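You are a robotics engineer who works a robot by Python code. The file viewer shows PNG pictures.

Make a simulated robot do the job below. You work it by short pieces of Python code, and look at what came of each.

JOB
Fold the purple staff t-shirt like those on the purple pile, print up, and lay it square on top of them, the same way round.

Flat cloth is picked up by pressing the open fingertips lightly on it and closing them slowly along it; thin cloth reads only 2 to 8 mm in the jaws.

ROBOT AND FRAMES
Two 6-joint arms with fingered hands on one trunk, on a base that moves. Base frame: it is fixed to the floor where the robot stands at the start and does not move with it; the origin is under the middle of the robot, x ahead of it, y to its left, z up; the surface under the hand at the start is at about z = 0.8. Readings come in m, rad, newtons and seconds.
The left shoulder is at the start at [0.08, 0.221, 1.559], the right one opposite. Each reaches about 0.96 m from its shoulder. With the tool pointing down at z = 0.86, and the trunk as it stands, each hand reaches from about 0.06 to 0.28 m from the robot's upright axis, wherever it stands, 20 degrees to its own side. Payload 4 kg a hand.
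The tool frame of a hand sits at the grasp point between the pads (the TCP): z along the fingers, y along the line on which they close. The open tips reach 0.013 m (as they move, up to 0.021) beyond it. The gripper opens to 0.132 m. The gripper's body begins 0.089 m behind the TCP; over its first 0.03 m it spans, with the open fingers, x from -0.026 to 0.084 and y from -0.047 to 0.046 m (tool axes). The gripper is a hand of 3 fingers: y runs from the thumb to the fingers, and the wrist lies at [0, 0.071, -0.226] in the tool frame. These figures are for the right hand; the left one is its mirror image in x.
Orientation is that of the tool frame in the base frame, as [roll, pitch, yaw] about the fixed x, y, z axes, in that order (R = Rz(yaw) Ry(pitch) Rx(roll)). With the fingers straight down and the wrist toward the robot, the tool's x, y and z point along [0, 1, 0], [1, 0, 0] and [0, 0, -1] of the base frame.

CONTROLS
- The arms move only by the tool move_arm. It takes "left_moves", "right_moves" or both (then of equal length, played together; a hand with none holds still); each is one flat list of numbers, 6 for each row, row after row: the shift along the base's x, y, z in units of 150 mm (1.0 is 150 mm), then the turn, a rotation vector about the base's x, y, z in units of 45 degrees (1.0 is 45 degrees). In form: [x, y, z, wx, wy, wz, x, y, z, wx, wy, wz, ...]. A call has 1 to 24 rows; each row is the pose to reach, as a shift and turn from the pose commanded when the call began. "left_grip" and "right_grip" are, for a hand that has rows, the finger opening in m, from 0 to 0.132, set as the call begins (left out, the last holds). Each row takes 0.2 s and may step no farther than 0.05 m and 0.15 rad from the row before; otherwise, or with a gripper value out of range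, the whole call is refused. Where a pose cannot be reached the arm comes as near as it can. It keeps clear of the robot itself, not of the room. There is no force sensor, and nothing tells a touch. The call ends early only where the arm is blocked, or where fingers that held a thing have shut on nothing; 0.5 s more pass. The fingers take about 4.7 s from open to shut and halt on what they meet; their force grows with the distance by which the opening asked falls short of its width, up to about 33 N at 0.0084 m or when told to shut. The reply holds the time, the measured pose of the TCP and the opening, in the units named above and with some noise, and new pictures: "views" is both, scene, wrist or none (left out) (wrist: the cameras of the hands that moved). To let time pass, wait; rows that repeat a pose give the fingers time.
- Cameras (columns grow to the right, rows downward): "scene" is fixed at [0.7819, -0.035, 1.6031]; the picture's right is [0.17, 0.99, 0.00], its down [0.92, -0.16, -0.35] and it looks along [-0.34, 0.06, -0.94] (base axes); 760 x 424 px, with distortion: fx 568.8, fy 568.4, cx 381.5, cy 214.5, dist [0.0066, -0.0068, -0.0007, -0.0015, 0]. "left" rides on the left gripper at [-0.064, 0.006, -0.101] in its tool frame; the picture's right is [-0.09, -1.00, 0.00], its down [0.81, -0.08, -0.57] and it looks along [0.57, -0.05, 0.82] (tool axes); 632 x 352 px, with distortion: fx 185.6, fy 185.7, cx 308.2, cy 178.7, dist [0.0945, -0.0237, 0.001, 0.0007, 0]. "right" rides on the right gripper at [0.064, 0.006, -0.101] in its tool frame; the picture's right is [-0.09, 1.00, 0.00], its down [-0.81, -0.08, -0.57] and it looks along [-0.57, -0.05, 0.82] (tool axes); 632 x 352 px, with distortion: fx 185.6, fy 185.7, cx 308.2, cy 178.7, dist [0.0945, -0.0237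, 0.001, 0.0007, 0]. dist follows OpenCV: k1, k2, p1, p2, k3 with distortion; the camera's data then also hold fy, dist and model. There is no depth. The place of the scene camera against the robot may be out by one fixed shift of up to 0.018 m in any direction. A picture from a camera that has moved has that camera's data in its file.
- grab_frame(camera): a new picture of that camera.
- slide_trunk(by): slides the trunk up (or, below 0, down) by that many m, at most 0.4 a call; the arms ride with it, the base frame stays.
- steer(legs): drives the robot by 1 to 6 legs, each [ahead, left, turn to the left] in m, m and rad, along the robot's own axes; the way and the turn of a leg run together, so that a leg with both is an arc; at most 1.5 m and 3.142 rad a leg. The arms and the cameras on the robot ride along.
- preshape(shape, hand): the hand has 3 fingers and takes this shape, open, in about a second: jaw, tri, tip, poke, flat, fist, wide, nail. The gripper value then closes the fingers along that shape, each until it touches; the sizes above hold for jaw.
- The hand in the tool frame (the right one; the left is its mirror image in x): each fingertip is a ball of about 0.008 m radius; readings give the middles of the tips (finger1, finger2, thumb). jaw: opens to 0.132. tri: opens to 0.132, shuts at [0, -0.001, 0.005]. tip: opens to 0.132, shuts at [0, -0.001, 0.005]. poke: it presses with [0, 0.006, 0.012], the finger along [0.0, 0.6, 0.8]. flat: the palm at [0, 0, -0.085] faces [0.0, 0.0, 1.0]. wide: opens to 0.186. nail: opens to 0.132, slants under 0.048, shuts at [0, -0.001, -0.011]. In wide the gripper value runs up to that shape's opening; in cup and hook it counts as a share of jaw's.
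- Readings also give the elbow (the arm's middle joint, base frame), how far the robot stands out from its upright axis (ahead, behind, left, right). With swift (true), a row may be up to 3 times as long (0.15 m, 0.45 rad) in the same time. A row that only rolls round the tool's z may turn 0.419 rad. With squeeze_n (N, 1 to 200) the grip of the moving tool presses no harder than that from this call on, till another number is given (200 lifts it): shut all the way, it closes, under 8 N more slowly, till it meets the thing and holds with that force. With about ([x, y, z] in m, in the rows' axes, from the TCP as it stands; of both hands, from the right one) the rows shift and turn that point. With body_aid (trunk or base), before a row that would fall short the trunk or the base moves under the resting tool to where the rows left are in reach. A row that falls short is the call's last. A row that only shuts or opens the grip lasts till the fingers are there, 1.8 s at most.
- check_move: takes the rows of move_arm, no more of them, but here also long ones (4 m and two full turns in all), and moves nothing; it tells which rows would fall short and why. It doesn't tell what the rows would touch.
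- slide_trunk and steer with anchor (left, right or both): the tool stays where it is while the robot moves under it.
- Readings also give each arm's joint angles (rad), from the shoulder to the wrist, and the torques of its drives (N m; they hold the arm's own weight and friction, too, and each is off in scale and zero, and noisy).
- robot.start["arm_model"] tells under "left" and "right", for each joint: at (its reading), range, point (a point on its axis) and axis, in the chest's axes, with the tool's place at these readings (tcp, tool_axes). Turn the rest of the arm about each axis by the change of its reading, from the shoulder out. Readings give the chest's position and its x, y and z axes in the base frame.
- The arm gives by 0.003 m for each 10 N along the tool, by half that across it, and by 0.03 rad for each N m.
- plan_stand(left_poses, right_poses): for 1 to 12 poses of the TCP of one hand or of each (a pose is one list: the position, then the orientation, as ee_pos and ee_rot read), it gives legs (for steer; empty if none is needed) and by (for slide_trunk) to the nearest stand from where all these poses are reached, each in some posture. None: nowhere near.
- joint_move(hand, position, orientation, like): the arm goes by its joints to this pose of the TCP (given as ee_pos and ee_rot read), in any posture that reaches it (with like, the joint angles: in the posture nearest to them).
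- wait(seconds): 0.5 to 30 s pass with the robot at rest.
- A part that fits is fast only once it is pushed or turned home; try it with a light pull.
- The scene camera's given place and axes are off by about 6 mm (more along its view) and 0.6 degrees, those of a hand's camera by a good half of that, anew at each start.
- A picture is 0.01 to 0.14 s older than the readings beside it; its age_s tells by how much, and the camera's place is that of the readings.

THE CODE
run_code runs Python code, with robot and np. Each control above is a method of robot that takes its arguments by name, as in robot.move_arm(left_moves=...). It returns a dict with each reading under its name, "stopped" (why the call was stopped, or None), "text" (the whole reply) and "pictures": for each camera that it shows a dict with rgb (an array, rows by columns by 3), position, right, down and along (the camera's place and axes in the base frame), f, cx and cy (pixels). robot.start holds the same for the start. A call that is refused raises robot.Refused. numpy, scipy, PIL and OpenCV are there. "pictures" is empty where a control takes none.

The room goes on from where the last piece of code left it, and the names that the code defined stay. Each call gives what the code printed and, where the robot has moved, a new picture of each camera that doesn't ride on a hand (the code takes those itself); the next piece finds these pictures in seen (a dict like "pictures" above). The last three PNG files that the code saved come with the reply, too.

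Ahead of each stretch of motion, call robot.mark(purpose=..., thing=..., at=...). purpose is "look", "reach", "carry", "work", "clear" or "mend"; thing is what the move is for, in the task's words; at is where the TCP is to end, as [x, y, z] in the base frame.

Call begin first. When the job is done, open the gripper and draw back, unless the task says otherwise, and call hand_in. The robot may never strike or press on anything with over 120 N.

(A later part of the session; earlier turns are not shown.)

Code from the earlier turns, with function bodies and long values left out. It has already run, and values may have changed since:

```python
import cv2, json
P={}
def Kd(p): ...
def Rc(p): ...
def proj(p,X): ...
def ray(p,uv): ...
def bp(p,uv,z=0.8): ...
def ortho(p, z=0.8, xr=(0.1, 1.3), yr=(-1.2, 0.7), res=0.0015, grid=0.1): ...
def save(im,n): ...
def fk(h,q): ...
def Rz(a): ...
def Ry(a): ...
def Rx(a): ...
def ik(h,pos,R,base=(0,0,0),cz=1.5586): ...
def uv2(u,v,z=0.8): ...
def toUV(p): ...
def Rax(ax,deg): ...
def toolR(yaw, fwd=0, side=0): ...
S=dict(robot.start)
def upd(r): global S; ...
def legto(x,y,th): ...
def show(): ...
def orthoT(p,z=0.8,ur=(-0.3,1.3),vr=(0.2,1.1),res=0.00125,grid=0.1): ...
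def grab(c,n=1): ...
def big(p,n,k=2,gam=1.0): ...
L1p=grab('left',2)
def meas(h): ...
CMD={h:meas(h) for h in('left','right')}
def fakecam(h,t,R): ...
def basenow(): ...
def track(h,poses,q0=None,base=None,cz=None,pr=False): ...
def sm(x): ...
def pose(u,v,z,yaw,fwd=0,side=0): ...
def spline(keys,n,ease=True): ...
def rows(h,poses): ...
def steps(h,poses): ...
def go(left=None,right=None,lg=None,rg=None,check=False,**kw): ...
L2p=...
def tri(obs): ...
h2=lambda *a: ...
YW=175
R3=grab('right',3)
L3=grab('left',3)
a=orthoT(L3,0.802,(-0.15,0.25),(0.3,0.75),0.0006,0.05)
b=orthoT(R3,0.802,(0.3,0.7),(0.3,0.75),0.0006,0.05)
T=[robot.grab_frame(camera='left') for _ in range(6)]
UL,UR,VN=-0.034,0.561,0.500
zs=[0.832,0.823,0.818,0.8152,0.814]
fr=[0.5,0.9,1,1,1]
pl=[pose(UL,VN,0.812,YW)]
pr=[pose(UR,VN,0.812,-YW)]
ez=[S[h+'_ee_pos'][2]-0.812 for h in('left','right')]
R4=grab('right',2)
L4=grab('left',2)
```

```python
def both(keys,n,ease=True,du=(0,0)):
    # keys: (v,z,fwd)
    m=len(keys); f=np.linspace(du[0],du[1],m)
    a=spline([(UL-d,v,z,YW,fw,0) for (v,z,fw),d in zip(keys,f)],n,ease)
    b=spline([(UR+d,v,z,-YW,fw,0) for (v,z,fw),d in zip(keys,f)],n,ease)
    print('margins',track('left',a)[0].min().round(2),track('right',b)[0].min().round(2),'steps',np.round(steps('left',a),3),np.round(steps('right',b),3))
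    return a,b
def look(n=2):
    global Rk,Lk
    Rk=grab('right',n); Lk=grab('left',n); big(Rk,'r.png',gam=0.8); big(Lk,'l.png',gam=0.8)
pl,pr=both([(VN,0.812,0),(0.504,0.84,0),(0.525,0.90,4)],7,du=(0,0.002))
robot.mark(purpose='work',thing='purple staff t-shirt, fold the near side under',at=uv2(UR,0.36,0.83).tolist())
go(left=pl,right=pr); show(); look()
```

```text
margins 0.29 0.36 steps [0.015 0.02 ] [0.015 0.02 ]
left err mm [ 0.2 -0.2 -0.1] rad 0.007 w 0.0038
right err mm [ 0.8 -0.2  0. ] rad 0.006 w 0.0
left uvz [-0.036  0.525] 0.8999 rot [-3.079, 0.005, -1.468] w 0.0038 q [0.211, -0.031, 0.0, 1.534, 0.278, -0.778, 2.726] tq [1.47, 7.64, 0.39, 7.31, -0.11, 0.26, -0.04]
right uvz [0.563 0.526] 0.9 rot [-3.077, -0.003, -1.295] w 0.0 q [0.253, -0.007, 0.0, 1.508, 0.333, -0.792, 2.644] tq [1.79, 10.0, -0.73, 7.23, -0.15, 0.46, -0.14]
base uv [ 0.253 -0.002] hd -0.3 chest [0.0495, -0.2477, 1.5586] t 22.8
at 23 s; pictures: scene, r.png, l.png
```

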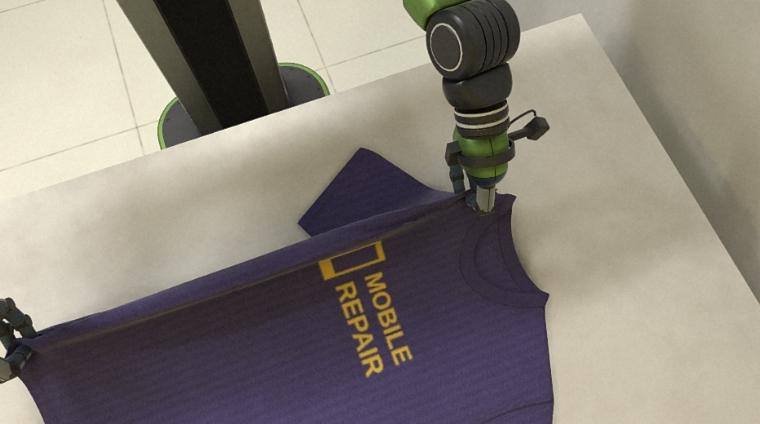

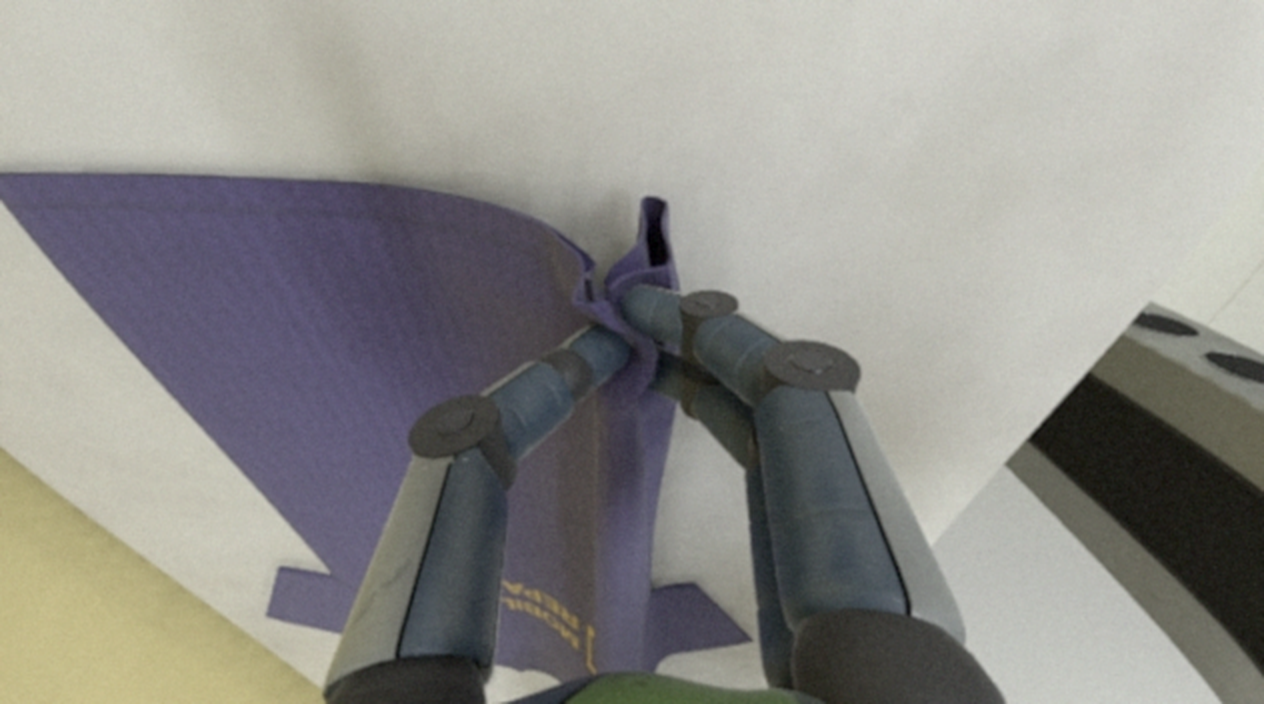

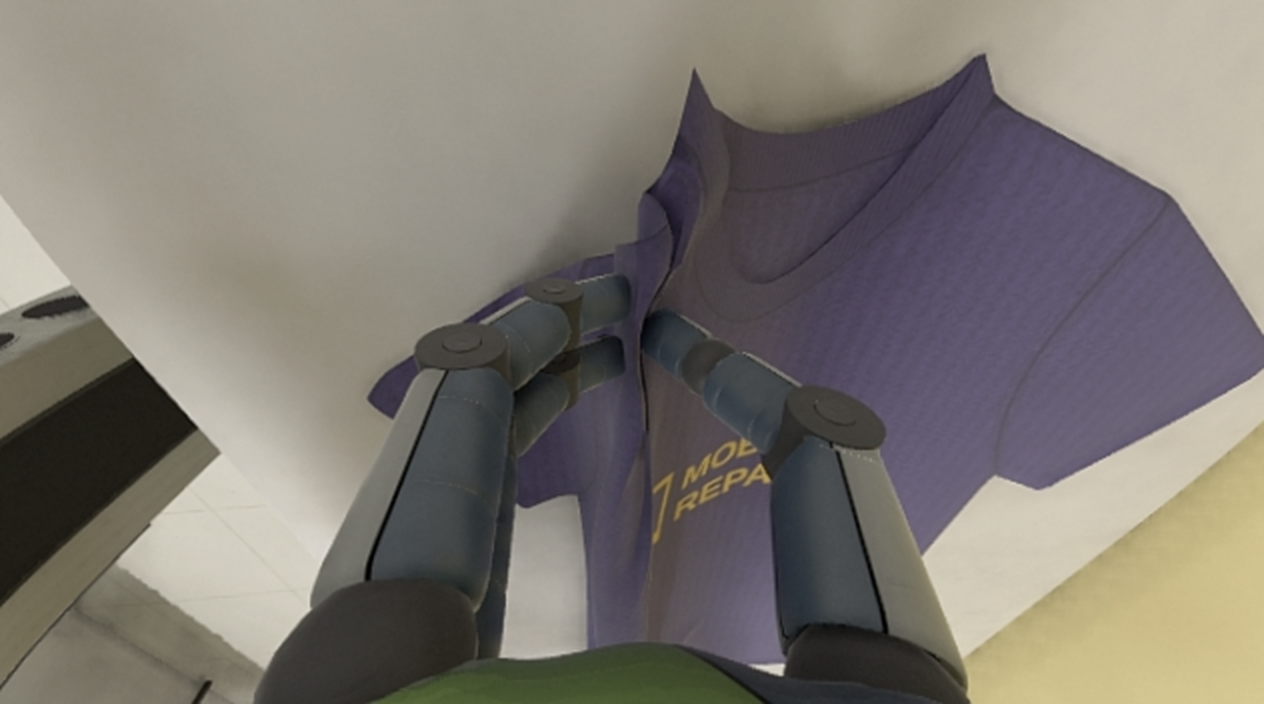

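```python
pl,pr=both([(0.525,0.90,4),(0.575,1.0,9),(0.605,1.065,10)],10,du=(0.002,0.004))
go(left=pl,right=pr); show(); look()
```

```text
margins 0.15 0.2 steps [0.021 0.017] [0.021 0.017]
left err mm [ 1.2  0.  -0.5] rad 0.007 w 0.0038
right err mm [ 1.2 -0.6 -1.1] rad 0.007 w 0.0
left uvz [-0.038  0.606] 1.0645 rot [-2.971, 0.021, -1.471] w 0.0038 q [0.188, 0.133, 0.0, 1.796, 0.218, -1.082, 2.847] tq [1.32, 9.95, 0.58, 7.53, -0.3, 0.42, -0.03]
right uvz [0.566 0.606] 1.0639 rot [-2.974, -0.015, -1.294] w 0.0 q [0.222, 0.154, 0.0, 1.768, 0.26, -1.091, 2.798] tq [1.67, 13.35, -0.7, 8.06, -0.36, 0.56, -0.15]
base uv [ 0.253 -0.002] hd -0.3 chest [0.0507, -0.2475, 1.5586] t 25.4
at 26 s; pictures: scene, r.png, l.png
```

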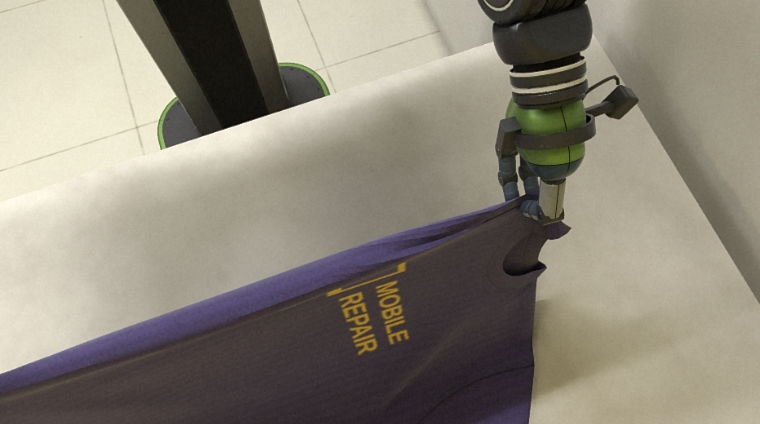

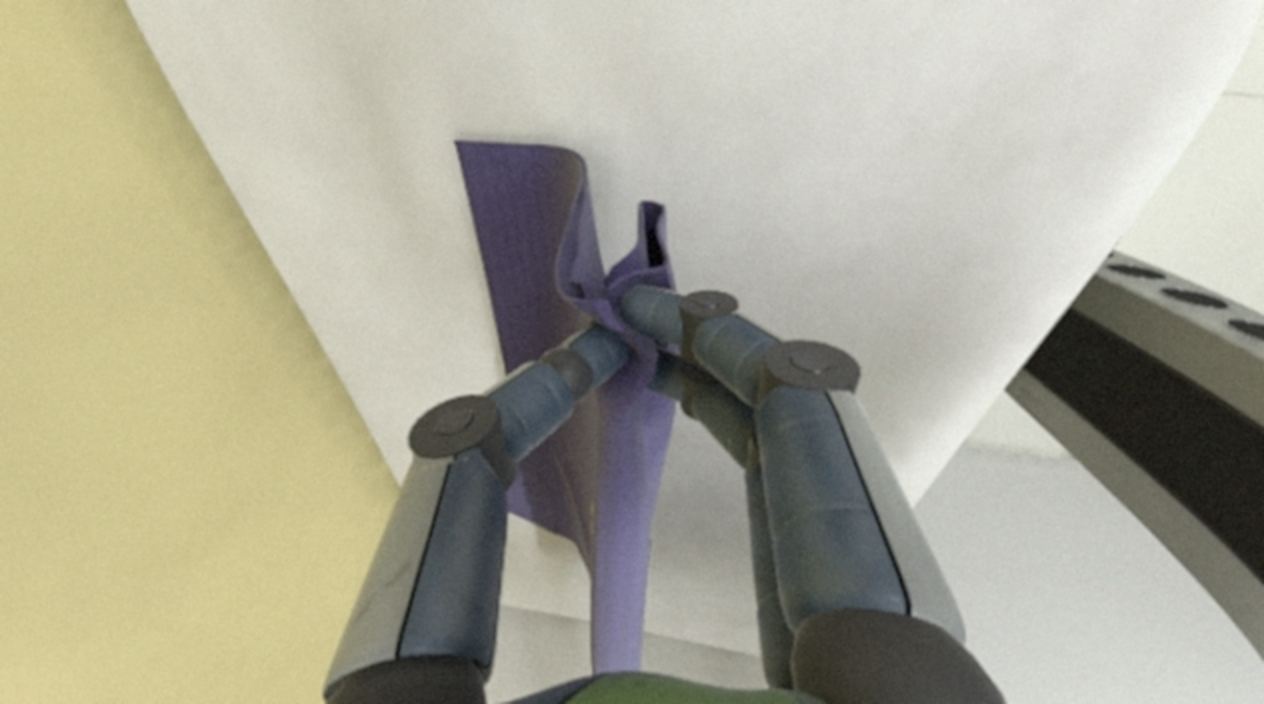

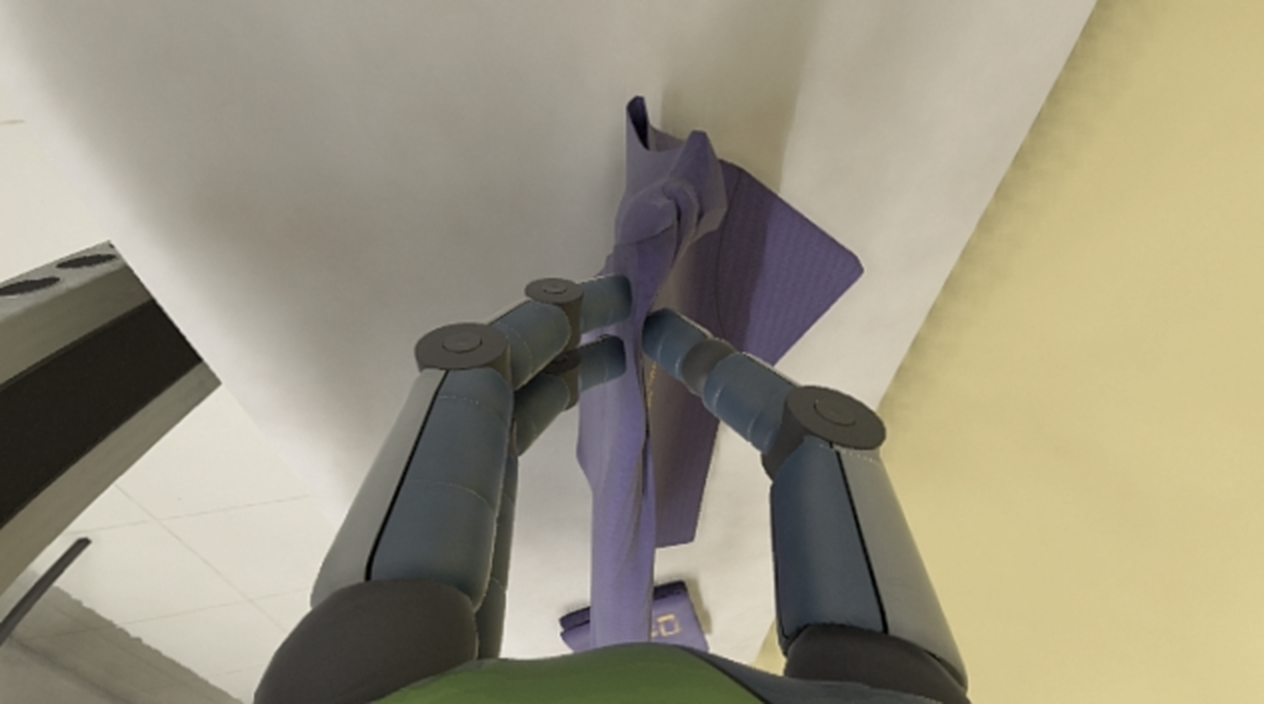

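```python
pl,pr=both([(0.605,1.065,10),(0.583,1.033,11),(0.47,0.928,16),(0.375,0.843,20),(0.342,0.826,20)],18,du=(0.004,0.004))
go(left=pl,right=pr); show(); look()
```

```text
margins 0.17 0.22 steps [0.023 0.016] [0.023 0.016]
left err mm [38.8  7.7 21.5] rad 0.005 w 0.0036
right err mm [27.2  4.7 13.4] rad 0.005 w 0.0
left uvz [-0.038  0.382] 0.8475 rot [-2.799, 0.031, -1.464] w 0.0036 q [0.457, -0.442, 0.0, 1.616, 1.175, -0.475, 1.696] tq [0.78, 1.46, 0.56, 6.36, 0.35, 0.24, -0.14]
right uvz [0.566 0.37 ] 0.8394 rot [-2.799, -0.03, -1.299] w 0.0 q [0.572, -0.422, 0.0, 1.578, 1.232, -0.583, 1.573] tq [1.24, 1.77, -0.71, 6.94, 0.07, 0.27, -0.13]
base uv [ 0.253 -0.002] hd -0.3 chest [0.0473, -0.248, 1.5586] t 30.4
at 31 s; pictures: scene, r.png, l.png
```

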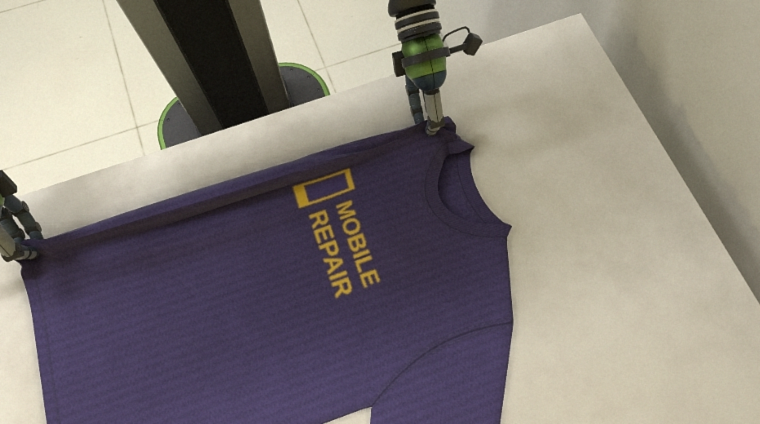

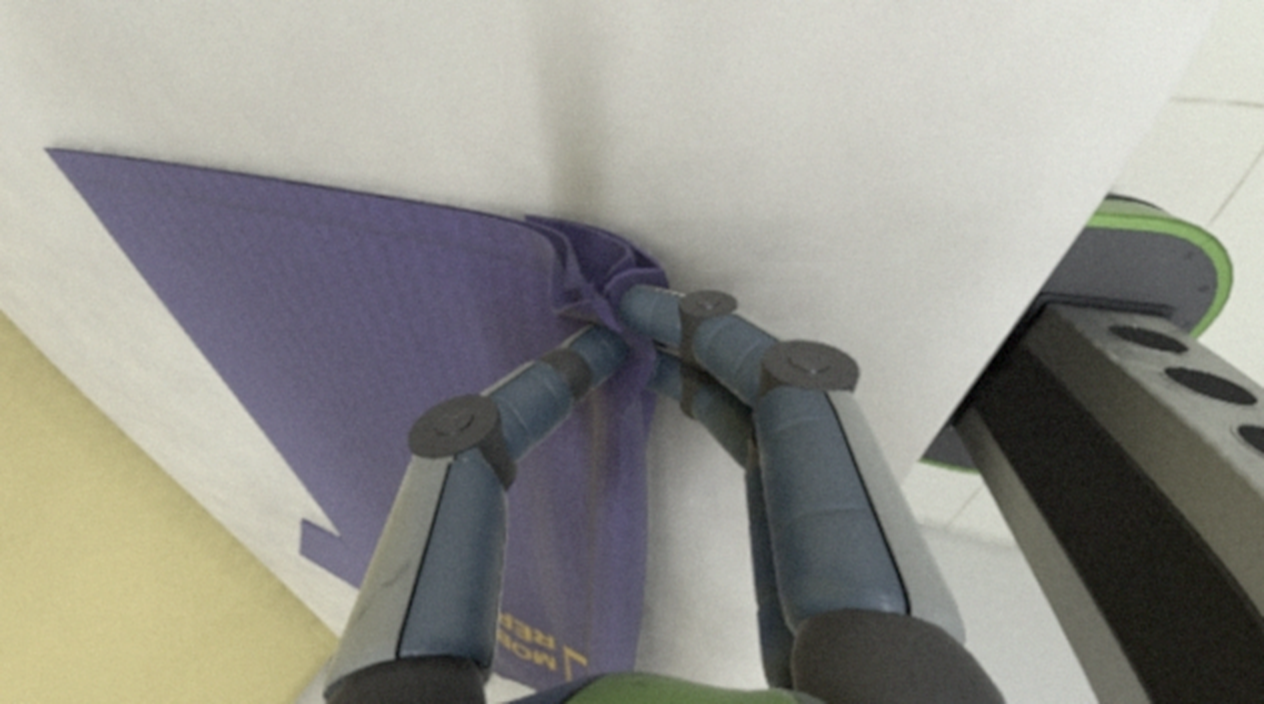

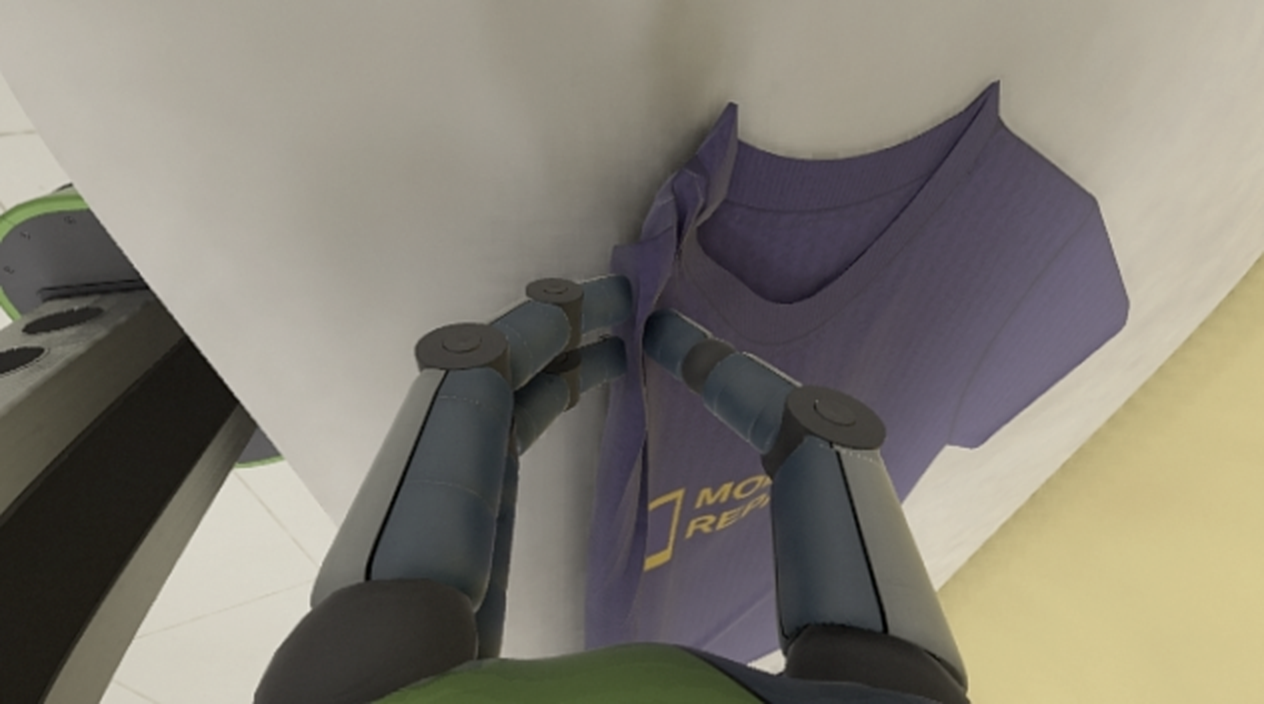

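```python
print(S['text'][:900])
for h in CMD: print(h,toUV(CMD[h][0]),CMD[h][0][2])
z6=[0.0]*6
print(robot.check_move(left_moves=z6,right_moves=z6)['text'])
for h in CMD:
    t,R=meas(h); print([ (t+R@np.array(f)).round(3).tolist() for f in S[h+'_fingertips']], toUV(np.array(S[h+'_elbow'])),S[h+'_elbow'])
```

```text
time: 30.4
left_ee_pos: [0.3676, 0.1091, 0.8475]
left_ee_rot: [-2.799, 0.031, -1.464]
left_width: 0.0036
left_shape: jaw
left_fingertips: [[-0.0123, 0.0062, 0.0055], [0.0121, 0.0047, 0.0046], [0.0, -0.0135, 0.0034]]
left_joint angles: [0.457, -0.442, 0.0, 1.616, 1.175, -0.475, 1.696]
left_joint torques: [0.78, 1.46, 0.56, 6.36, 0.35, 0.24, -0.14]
left_elbow: [-0.015, -0.091, 1.203]
left hand out of reach, approached as far as the arm can: row 16 (row 16: the arm would meet the robot's body; short by 0.014 m and 0.0 rad)
right_ee_pos: [0.469, -0.4862, 0.8394]
right_ee_rot: [-2.799, -0.03, -1.299]
right_width: 0.0
right_shape: jaw
right_fingertips: [[0.0119, 0.0088, 0.0038], [-0.0124, 0.0098, 0.0045], [-0.0003, -0.0036, 0.003]]
right_joint angles: [0.572, -0.422, 0.0, 1.578, 1.232, -0.583, 1.573]
right_joint torques: [1.24, 1.77, -0.71, 6.94, 0.07, 0.27, -0.13]
right_elbow: [0.055, -0.406,
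left [[-0.038  0.342]] 0.826
right [[0.565 0.342]] 0.826
every row is in reach
left fingertips at the last pose, as now bent (base frame): [[0.363, 0.121, 0.841], [0.366, 0.097, 0.841], [0.381, 0.11, 0.849]]
right fingertips at the last pose, as now bent (base frame): [[0.466, -0.5, 0.832], [0.458, -0.477, 0.831], [0.474, -0.485, 0.837]]
[[0.362, 0.121, 0.841], [0.366, 0.097, 0.841], [0.381, 0.111, 0.849]] [[ 0.087 -0.032]] [-0.015, -0.091, 1.203]
[[0.465, -0.5, 0.833], [0.458, -0.477, 0.832], [0.473, -0.485, 0.838]] [[ 0.409 -0.022]] [0.055, -0.406, 1.201]
at 32 s; pictures: scene
```

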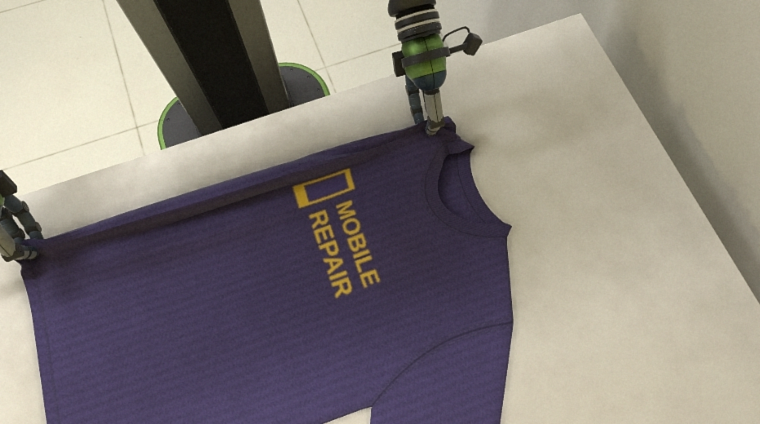

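```python
for h in CMD: CMD[h]=meas(h)
pl=spline([(-0.038,0.382,0.8475,YW,20,0),(-0.038,0.362,0.833,YW,14,0),(-0.038,0.347,0.824,YW,9,0)],5)
pr=spline([(0.566,0.370,0.8394,-YW,20,0),(0.565,0.359,0.831,-YW,14,0),(0.565,0.349,0.824,-YW,9,0)],5)
def ok(l=None,r=None):
    c=go(left=l,right=r,check=True)['text']
    if 'short' in c: print(c[:600]); return False
    return True
if ok(pl,pr):
    go(left=pl,right=pr); show(); look()
```

```text
left err mm [ 0.1 -0.3 -0.1] rad 0.003 w 0.0038
right err mm [-0.1 -0.1 -0.3] rad 0.002 w 0.0
left uvz [-0.038  0.347] 0.8239 rot [-2.986, 0.016, -1.467] w 0.0038 q [0.447, -0.435, 0.0, 1.611, 0.806, -0.536, 2.039] tq [0.69, 1.26, 0.5, 6.32, -0.06, 0.33, -0.07]
right uvz [0.565 0.349] 0.8237 rot [-2.985, -0.012, -1.295] w 0.0 q [0.524, -0.4, 0.0, 1.588, 0.852, -0.609, 1.944] tq [1.01, 1.93, -0.9, 6.55, -0.06, 0.29, -0.12]
base uv [ 0.253 -0.002] hd -0.3 chest [0.0474, -0.248, 1.5586] t 33.4
at 33 s; pictures: scene, r.png, l.png
```

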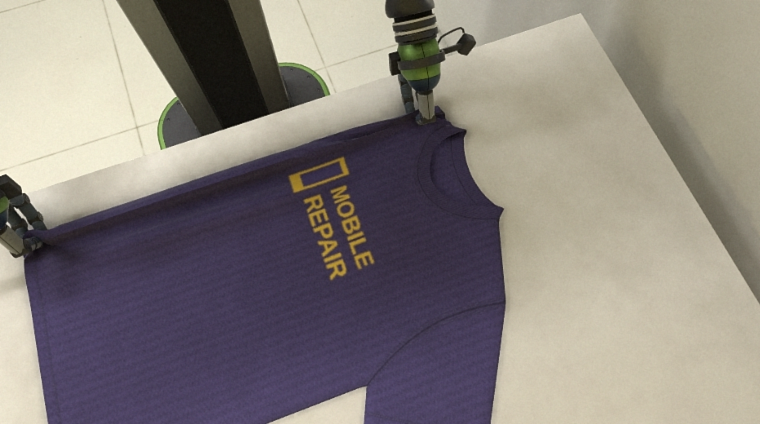

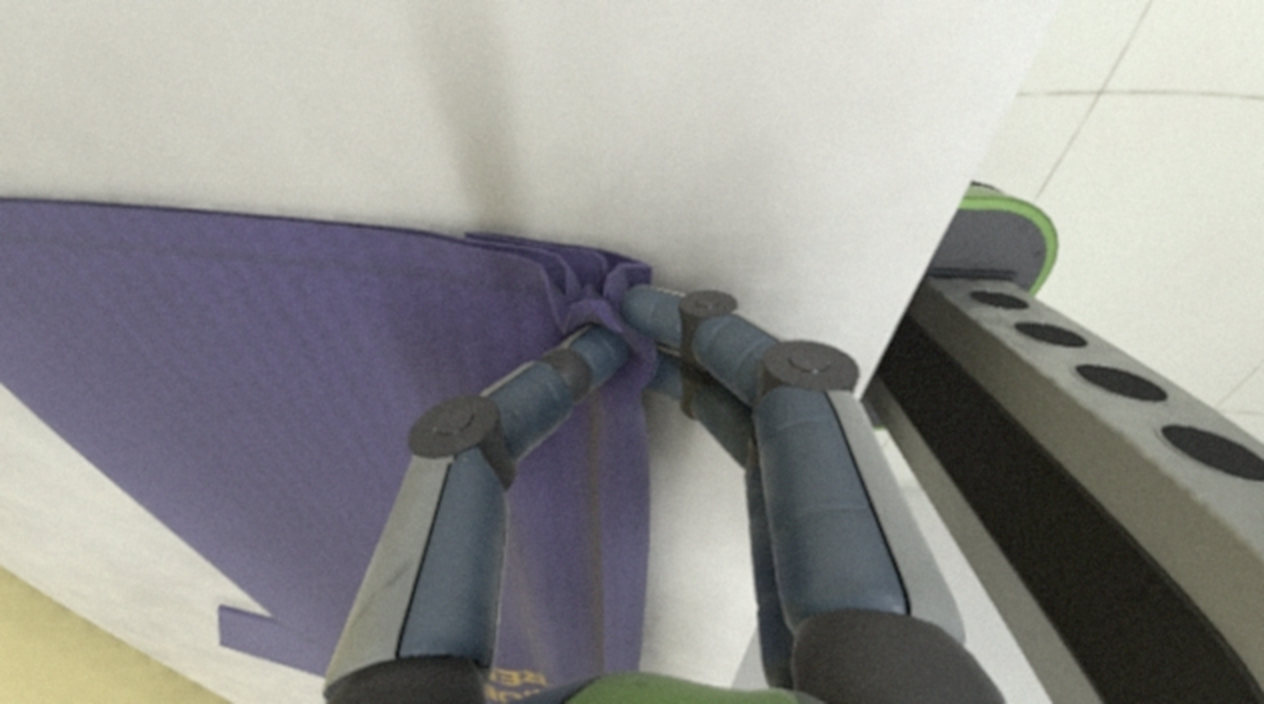

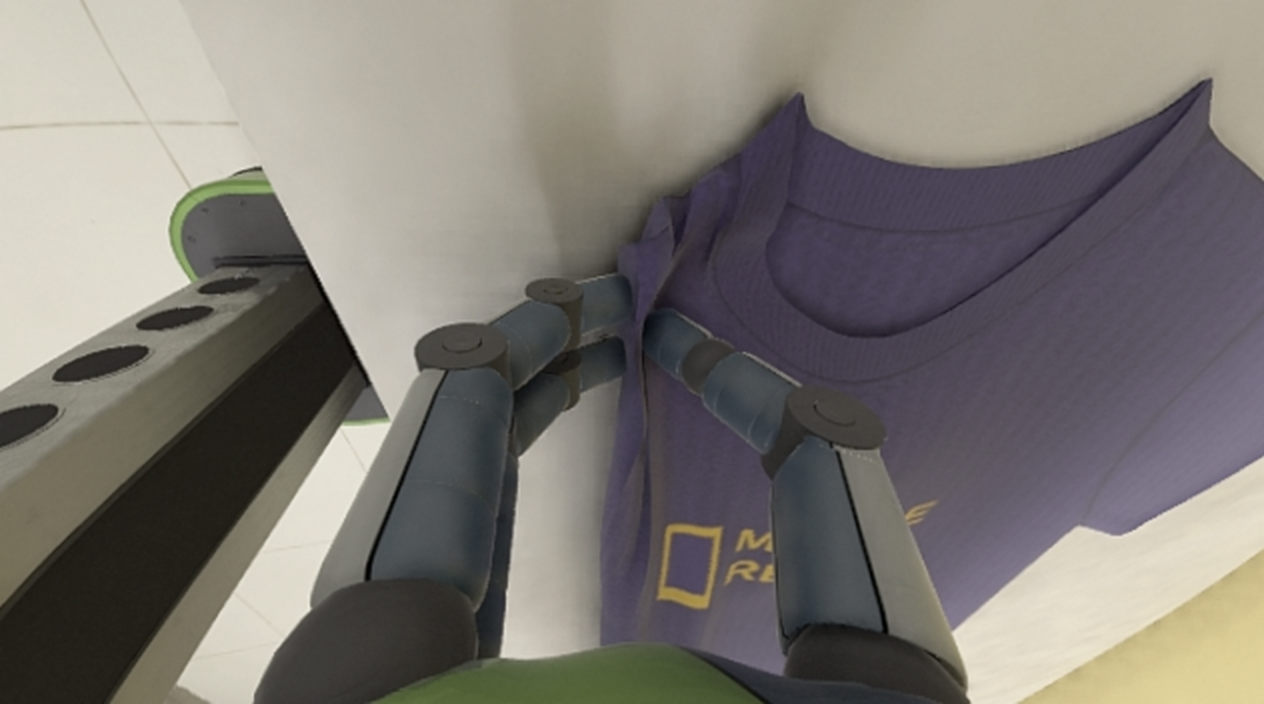

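```python
vs=[0.343,0.338,0.333,0.329,0.325,0.322,0.320,0.320,0.324,0.335,0.355,0.385,0.41]
zs=[0.824,0.824,0.824,0.825,0.826,0.828,0.833,0.843,0.857,0.872,0.885,0.895,0.90]
fw=[7.5,6,4.5,3,2,1,0,0,0,0,0,0,0]
pl=[pose(-0.038,v,z,YW,f) for v,z,f in zip(vs,zs,fw)]; pr=[pose(0.565,v+0.002,z,-YW,f) for v,z,f in zip(vs,zs,fw)]
if ok(pl,pr):
    robot.mark(purpose='clear',thing='purple staff t-shirt, near fold',at=pr[-1][0].tolist())
    go(left=pl,right=pr,lg=0.06,rg=0.06); show(); look()
    SC=grab('scene',3); save(orthoT(SC,0.804,(-0.2,0.7),(0.2,0.9),0.0007,0.05),'os.png')
```

```text
left hand would fall short: row 7, 8, 9, 10 (row 7: the arm would meet the robot's body; short by 0.004 m and 0.017 rad; another posture of the arm reaches the last pose; with body_aid the robot looks for a place from which the rows are in reach)
left fingertips at the last pose, as now bent (base frame): [[0.389, 0.125, 0.895], [0.392, 0.101, 0.896], [0.409, 0.115, 0.897]]
right fingertips at the last pose, as now bent (base frame): [[0.505, -0.492, 0.895], [0.498, -0.469, 0.895], [0.515, -0.477, 0.897]]
at 33 s; pictures: scene
```

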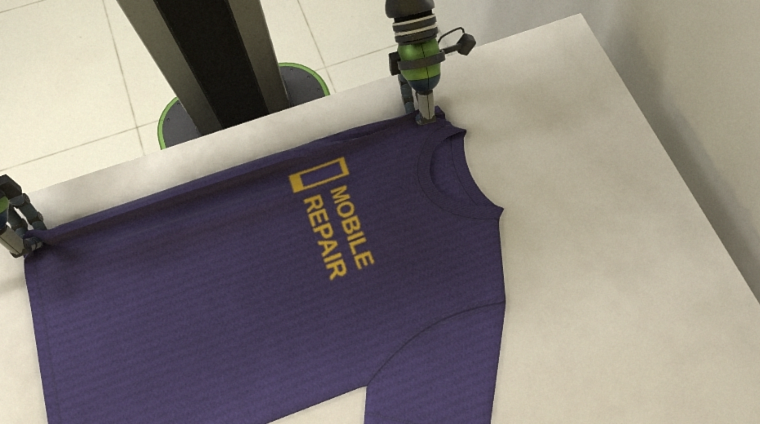

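```python
fw=[7.5,5.5,3.5,1.5,0,-2,-4,-5,-5,-4,-2,0,0]
pl=[pose(-0.038,v,z,YW,f) for v,z,f in zip(vs,zs,fw)]; pr=[pose(0.565,v+0.002,z,-YW,f) for v,z,f in zip(vs,zs,fw)]
if ok(pl,pr):
    robot.mark(purpose='clear',thing='purple staff t-shirt, near fold',at=pr[-1][0].tolist())
    go(left=pl,right=pr,lg=0.06,rg=0.06); show(); look()
    SC=grab('scene',3); save(orthoT(SC,0.804,(-0.2,0.7),(0.2,0.9),0.0007,0.05),'os.png')
```

```text
left err mm [1.  0.1 0.1] rad 0.002 w 0.0605
right err mm [ 1.6 -0.1 -0.9] rad 0.005 w 0.0602
left uvz [-0.038  0.411] 0.9001 rot [3.142, 0.0, -1.468] w 0.0605 q [0.295, -0.286, 0.0, 1.785, 0.314, -0.86, 2.642] tq [0.56, 3.18, 0.59, 6.78, 0.24, 0.21, 0.02]
right uvz [0.565 0.414] 0.8991 rot [3.142, 0.004, -1.293] w 0.0602 q [0.349, -0.251, 0.0, 1.756, 0.367, -0.89, 2.555] tq [0.62, 5.07, -0.78, 6.88, 0.08, 0.32, 0.02]
base uv [ 0.253 -0.002] hd -0.3 chest [0.0484, -0.2479, 1.5586] t 37.2
at 37 s; pictures: scene, r.png, l.png, os.png
```

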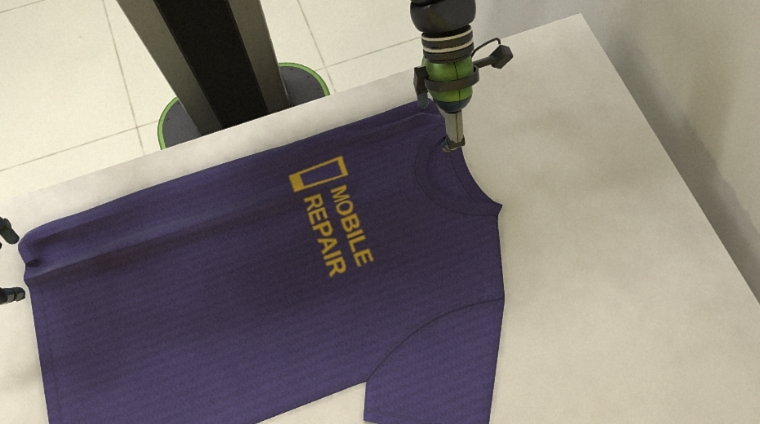

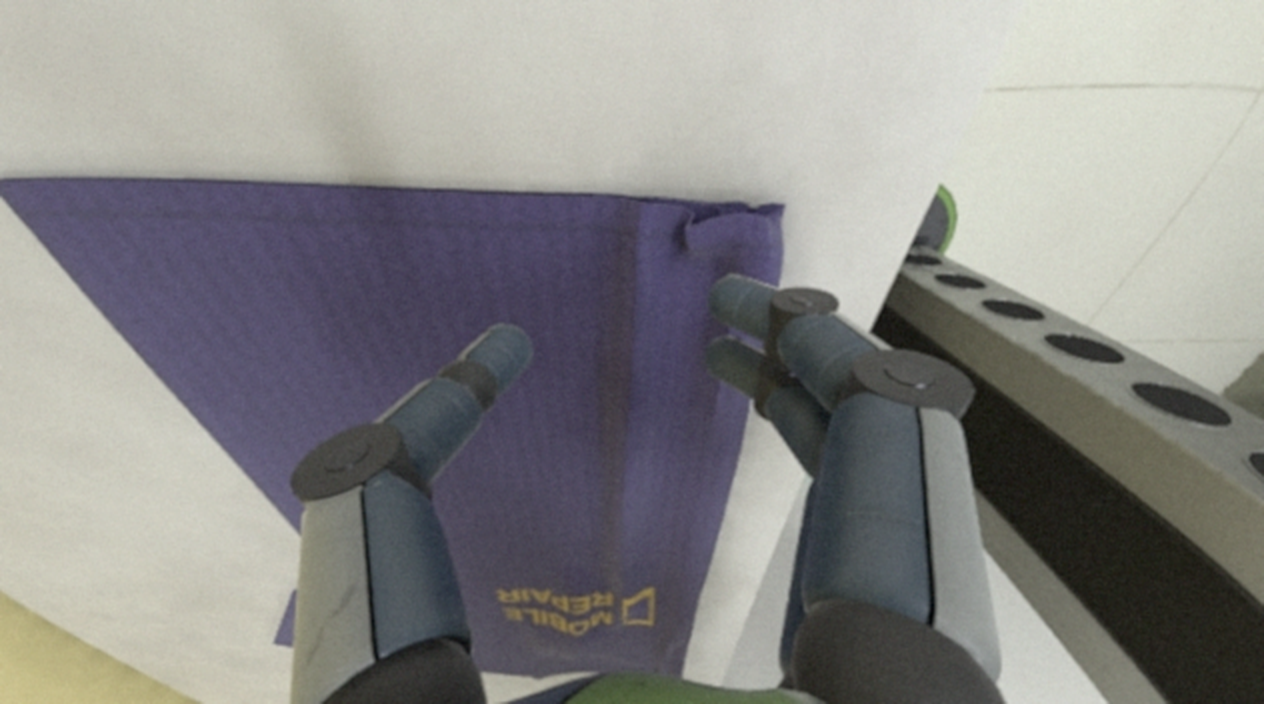

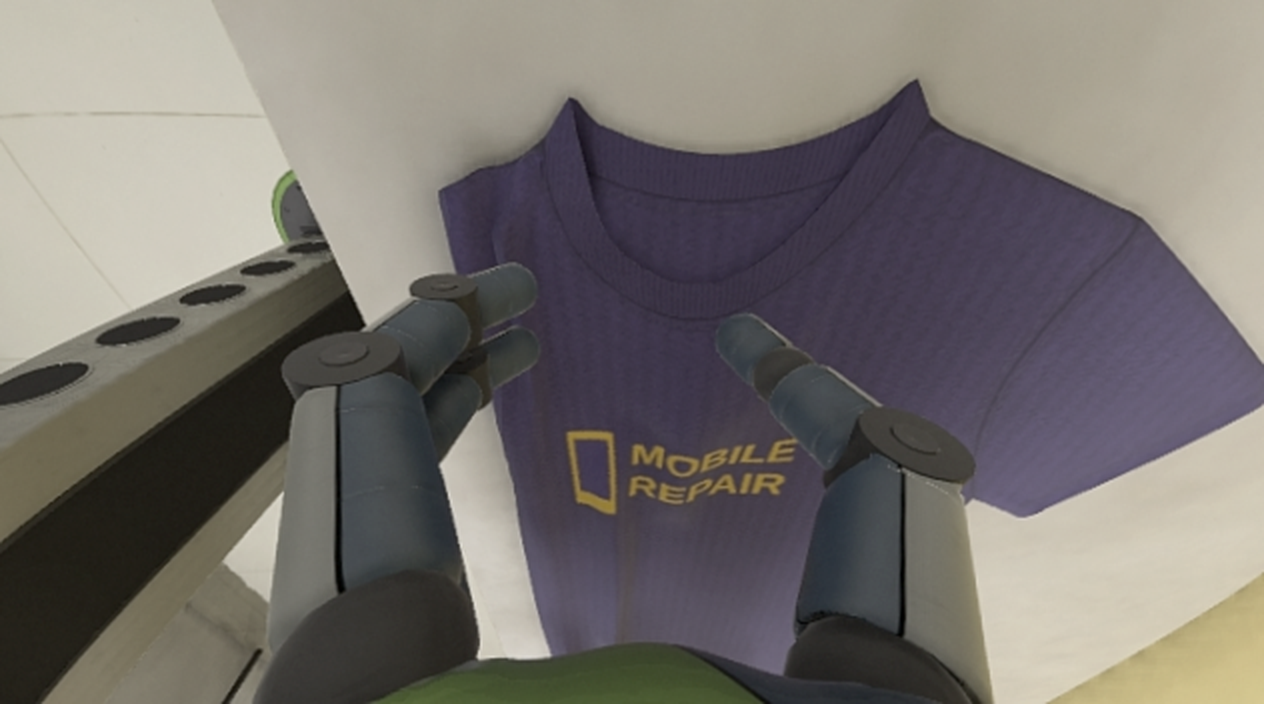

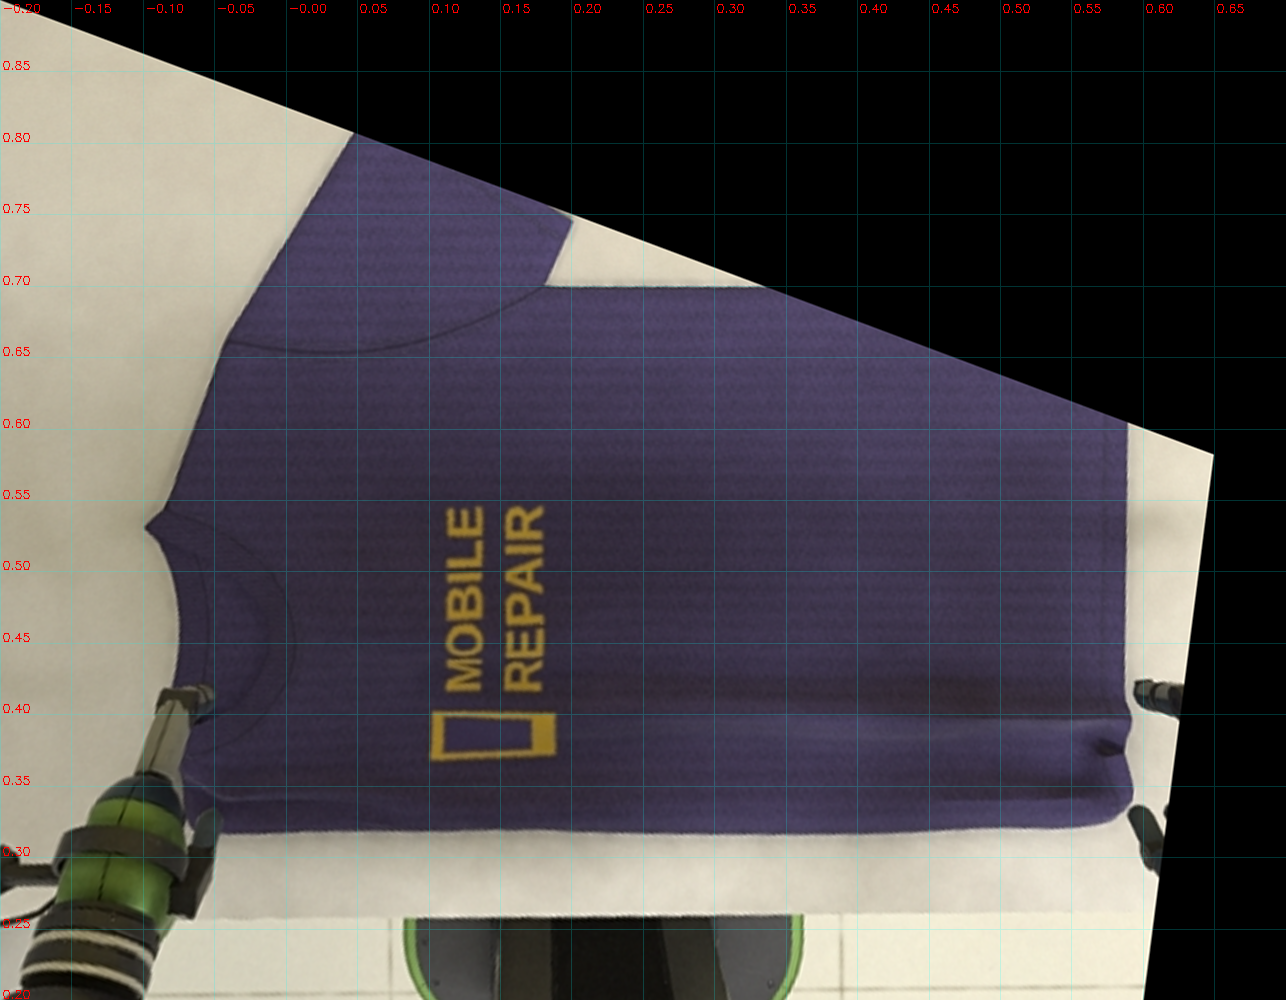

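```python
for h in CMD: CMD[h]=(meas(h)[0]*0.5+CMD[h][0]*0.5,CMD[h][1])
UL,UR,VF=-0.037,0.561,0.592
pl,pr=both([(0.412,0.90,0),(0.53,0.885,0),(0.585,0.848,0),(VF,0.826,0)],9)
for z in (0.819,0.815,0.8125):
    pl.append(pose(UL,VF,z,YW)); pr.append(pose(UR,VF,z,-YW))
if ok(pl,pr):
    robot.mark(purpose='reach',thing='purple staff t-shirt, far fold line at shoulder and hem',at=pr[-1][0].tolist())
    go(left=pl,right=pr); show(); look()
```

```text
margins 0.26 0.32 steps [0.027 0.   ] [0.027 0.   ]
left err mm [ 0.3 -0.1  2.5] rad 0.005 w 0.0605
right err mm [ 1.1 -0.2  2.8] rad 0.007 w 0.0606
left uvz [-0.037  0.592] 0.815 rot [3.138, 0.0, -1.466] w 0.0605 q [0.176, 0.304, 0.0, 0.857, 0.339, -0.506, 2.648] tq [1.01, 9.54, 0.4, 3.77, -0.29, 0.18, -0.03]
right uvz [0.561 0.593] 0.8153 rot [3.136, 0.004, -1.295] w 0.0606 q [0.201, 0.335, 0.0, 0.81, 0.4, -0.508, 2.56] tq [0.99, 11.66, -0.75, 3.46, -0.25, 0.35, -0.1]
base uv [ 0.253 -0.002] hd -0.4 chest [0.0479, -0.2478, 1.5589] t 40.0
at 40 s; pictures: scene, r.png, l.png
```

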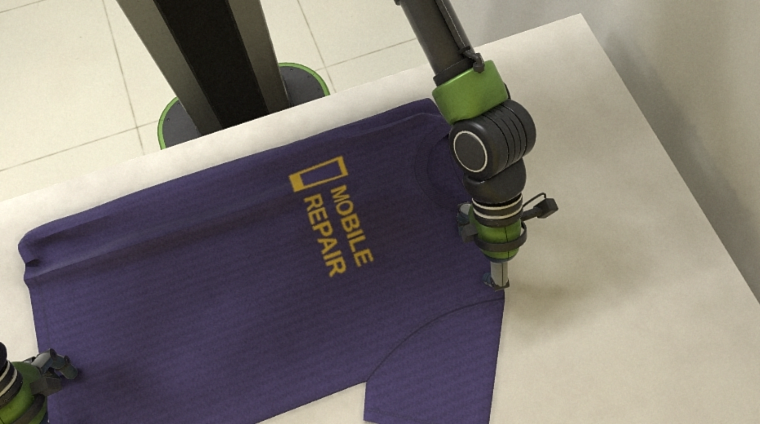

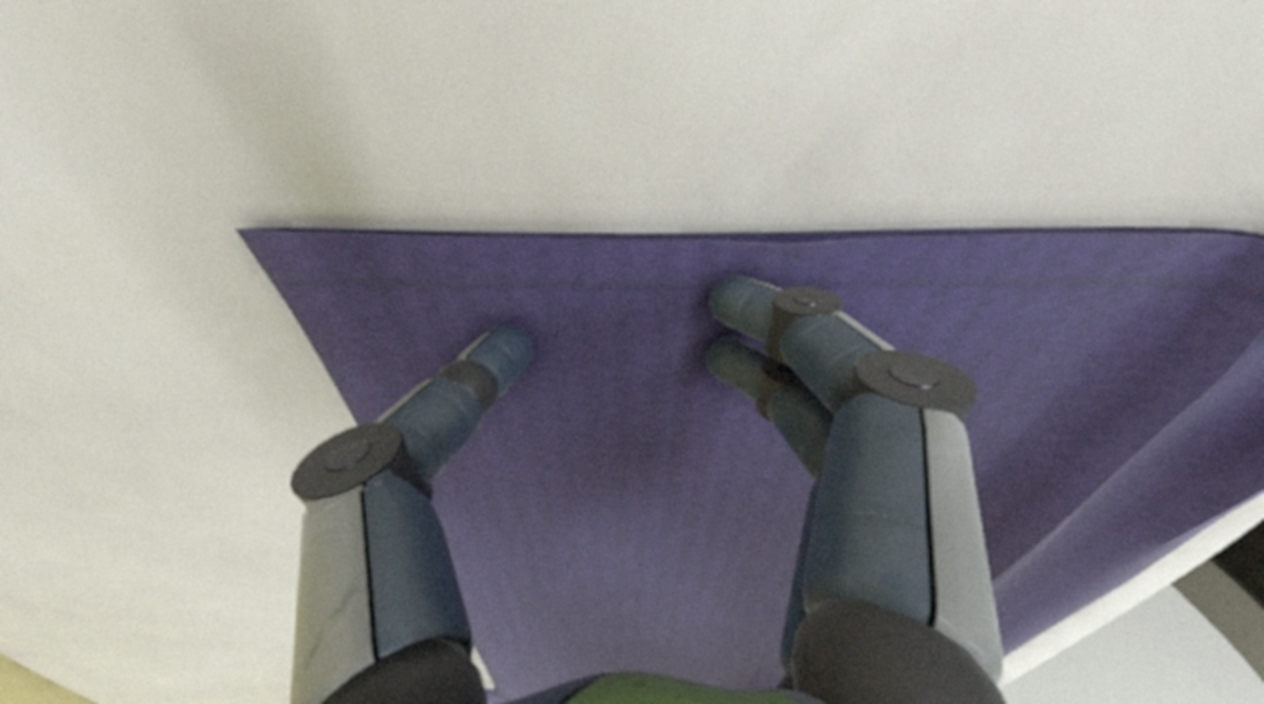

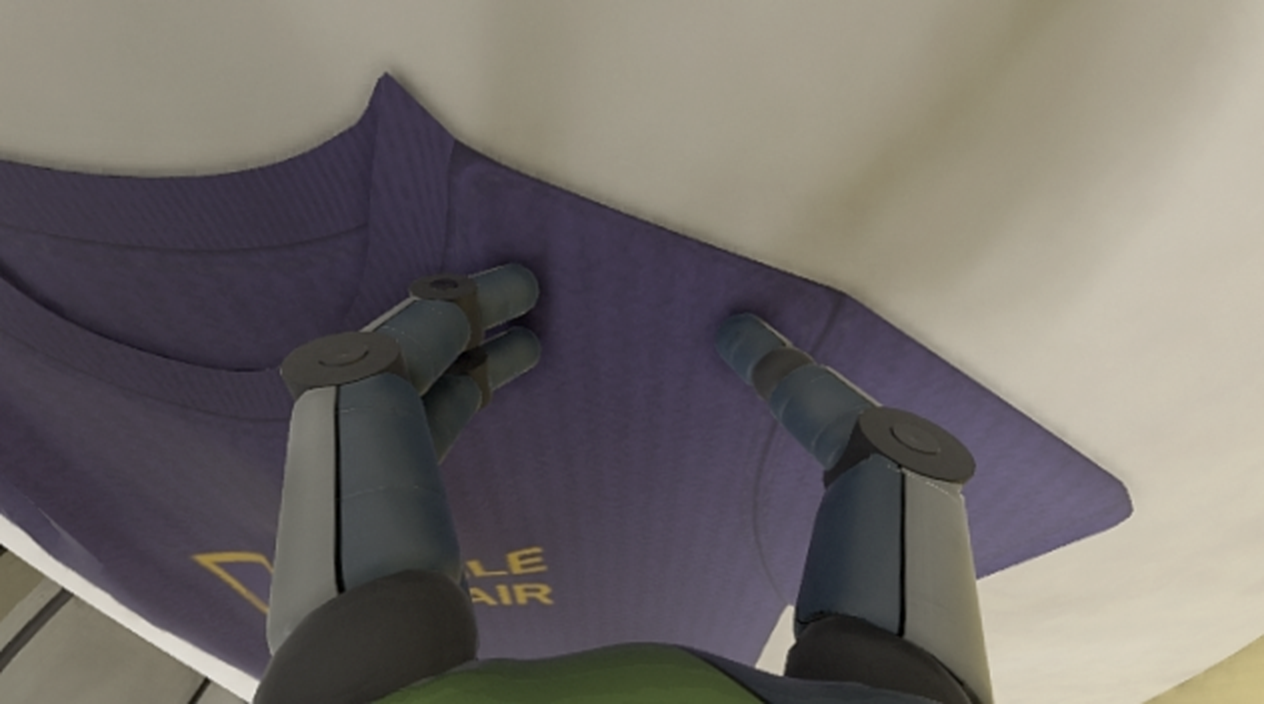

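```python
vs=list(VF-np.linspace(0.004,0.029,10))+[VF-0.029]
pl=[pose(UL,v,0.8122,YW) for v in vs]; pr=[pose(UR,v,0.8122,-YW) for v in vs]
if ok(pl,pr):
    robot.mark(purpose='reach',thing='purple staff t-shirt, pinch at the far fold line',at=pr[-1][0].tolist())
    go(left=pl,right=pr,lg=0.0,rg=0.0); show(); print(S['left_fingertips'],S['right_fingertips']); look()
```

```text
left err mm [0.3 0.4 3.5] rad 0.003 w 0.0
right err mm [ 0.9 -0.2  4.2] rad 0.004 w 0.0
left uvz [-0.037  0.563] 0.8157 rot [-3.14, 0.002, -1.468] w 0.0 q [0.188, 0.202, 0.0, 1.002, 0.33, -0.546, 2.649] tq [0.71, 8.29, 0.45, 3.69, 0.15, 0.09, 0.02]
right uvz [0.561 0.564] 0.8164 rot [-3.138, 0.002, -1.295] w 0.0 q [0.215, 0.227, 0.0, 0.97, 0.387, -0.555, 2.567] tq [0.87, 10.03, -0.75, 3.23, -0.06, 0.31, -0.06]
base uv [ 0.253 -0.002] hd -0.4 chest [0.0464, -0.2482, 1.5588] t 42.8
[[-0.0121, 0.0085, 0.0063], [0.0126, 0.0096, 0.0061], [-0.0003, -0.0109, 0.005]] [[0.0122, 0.0086, 0.0064], [-0.0119, 0.0084, 0.0064], [-0.0006, -0.0104, 0.0051]]
at 43 s; pictures: scene, r.png, l.png
```

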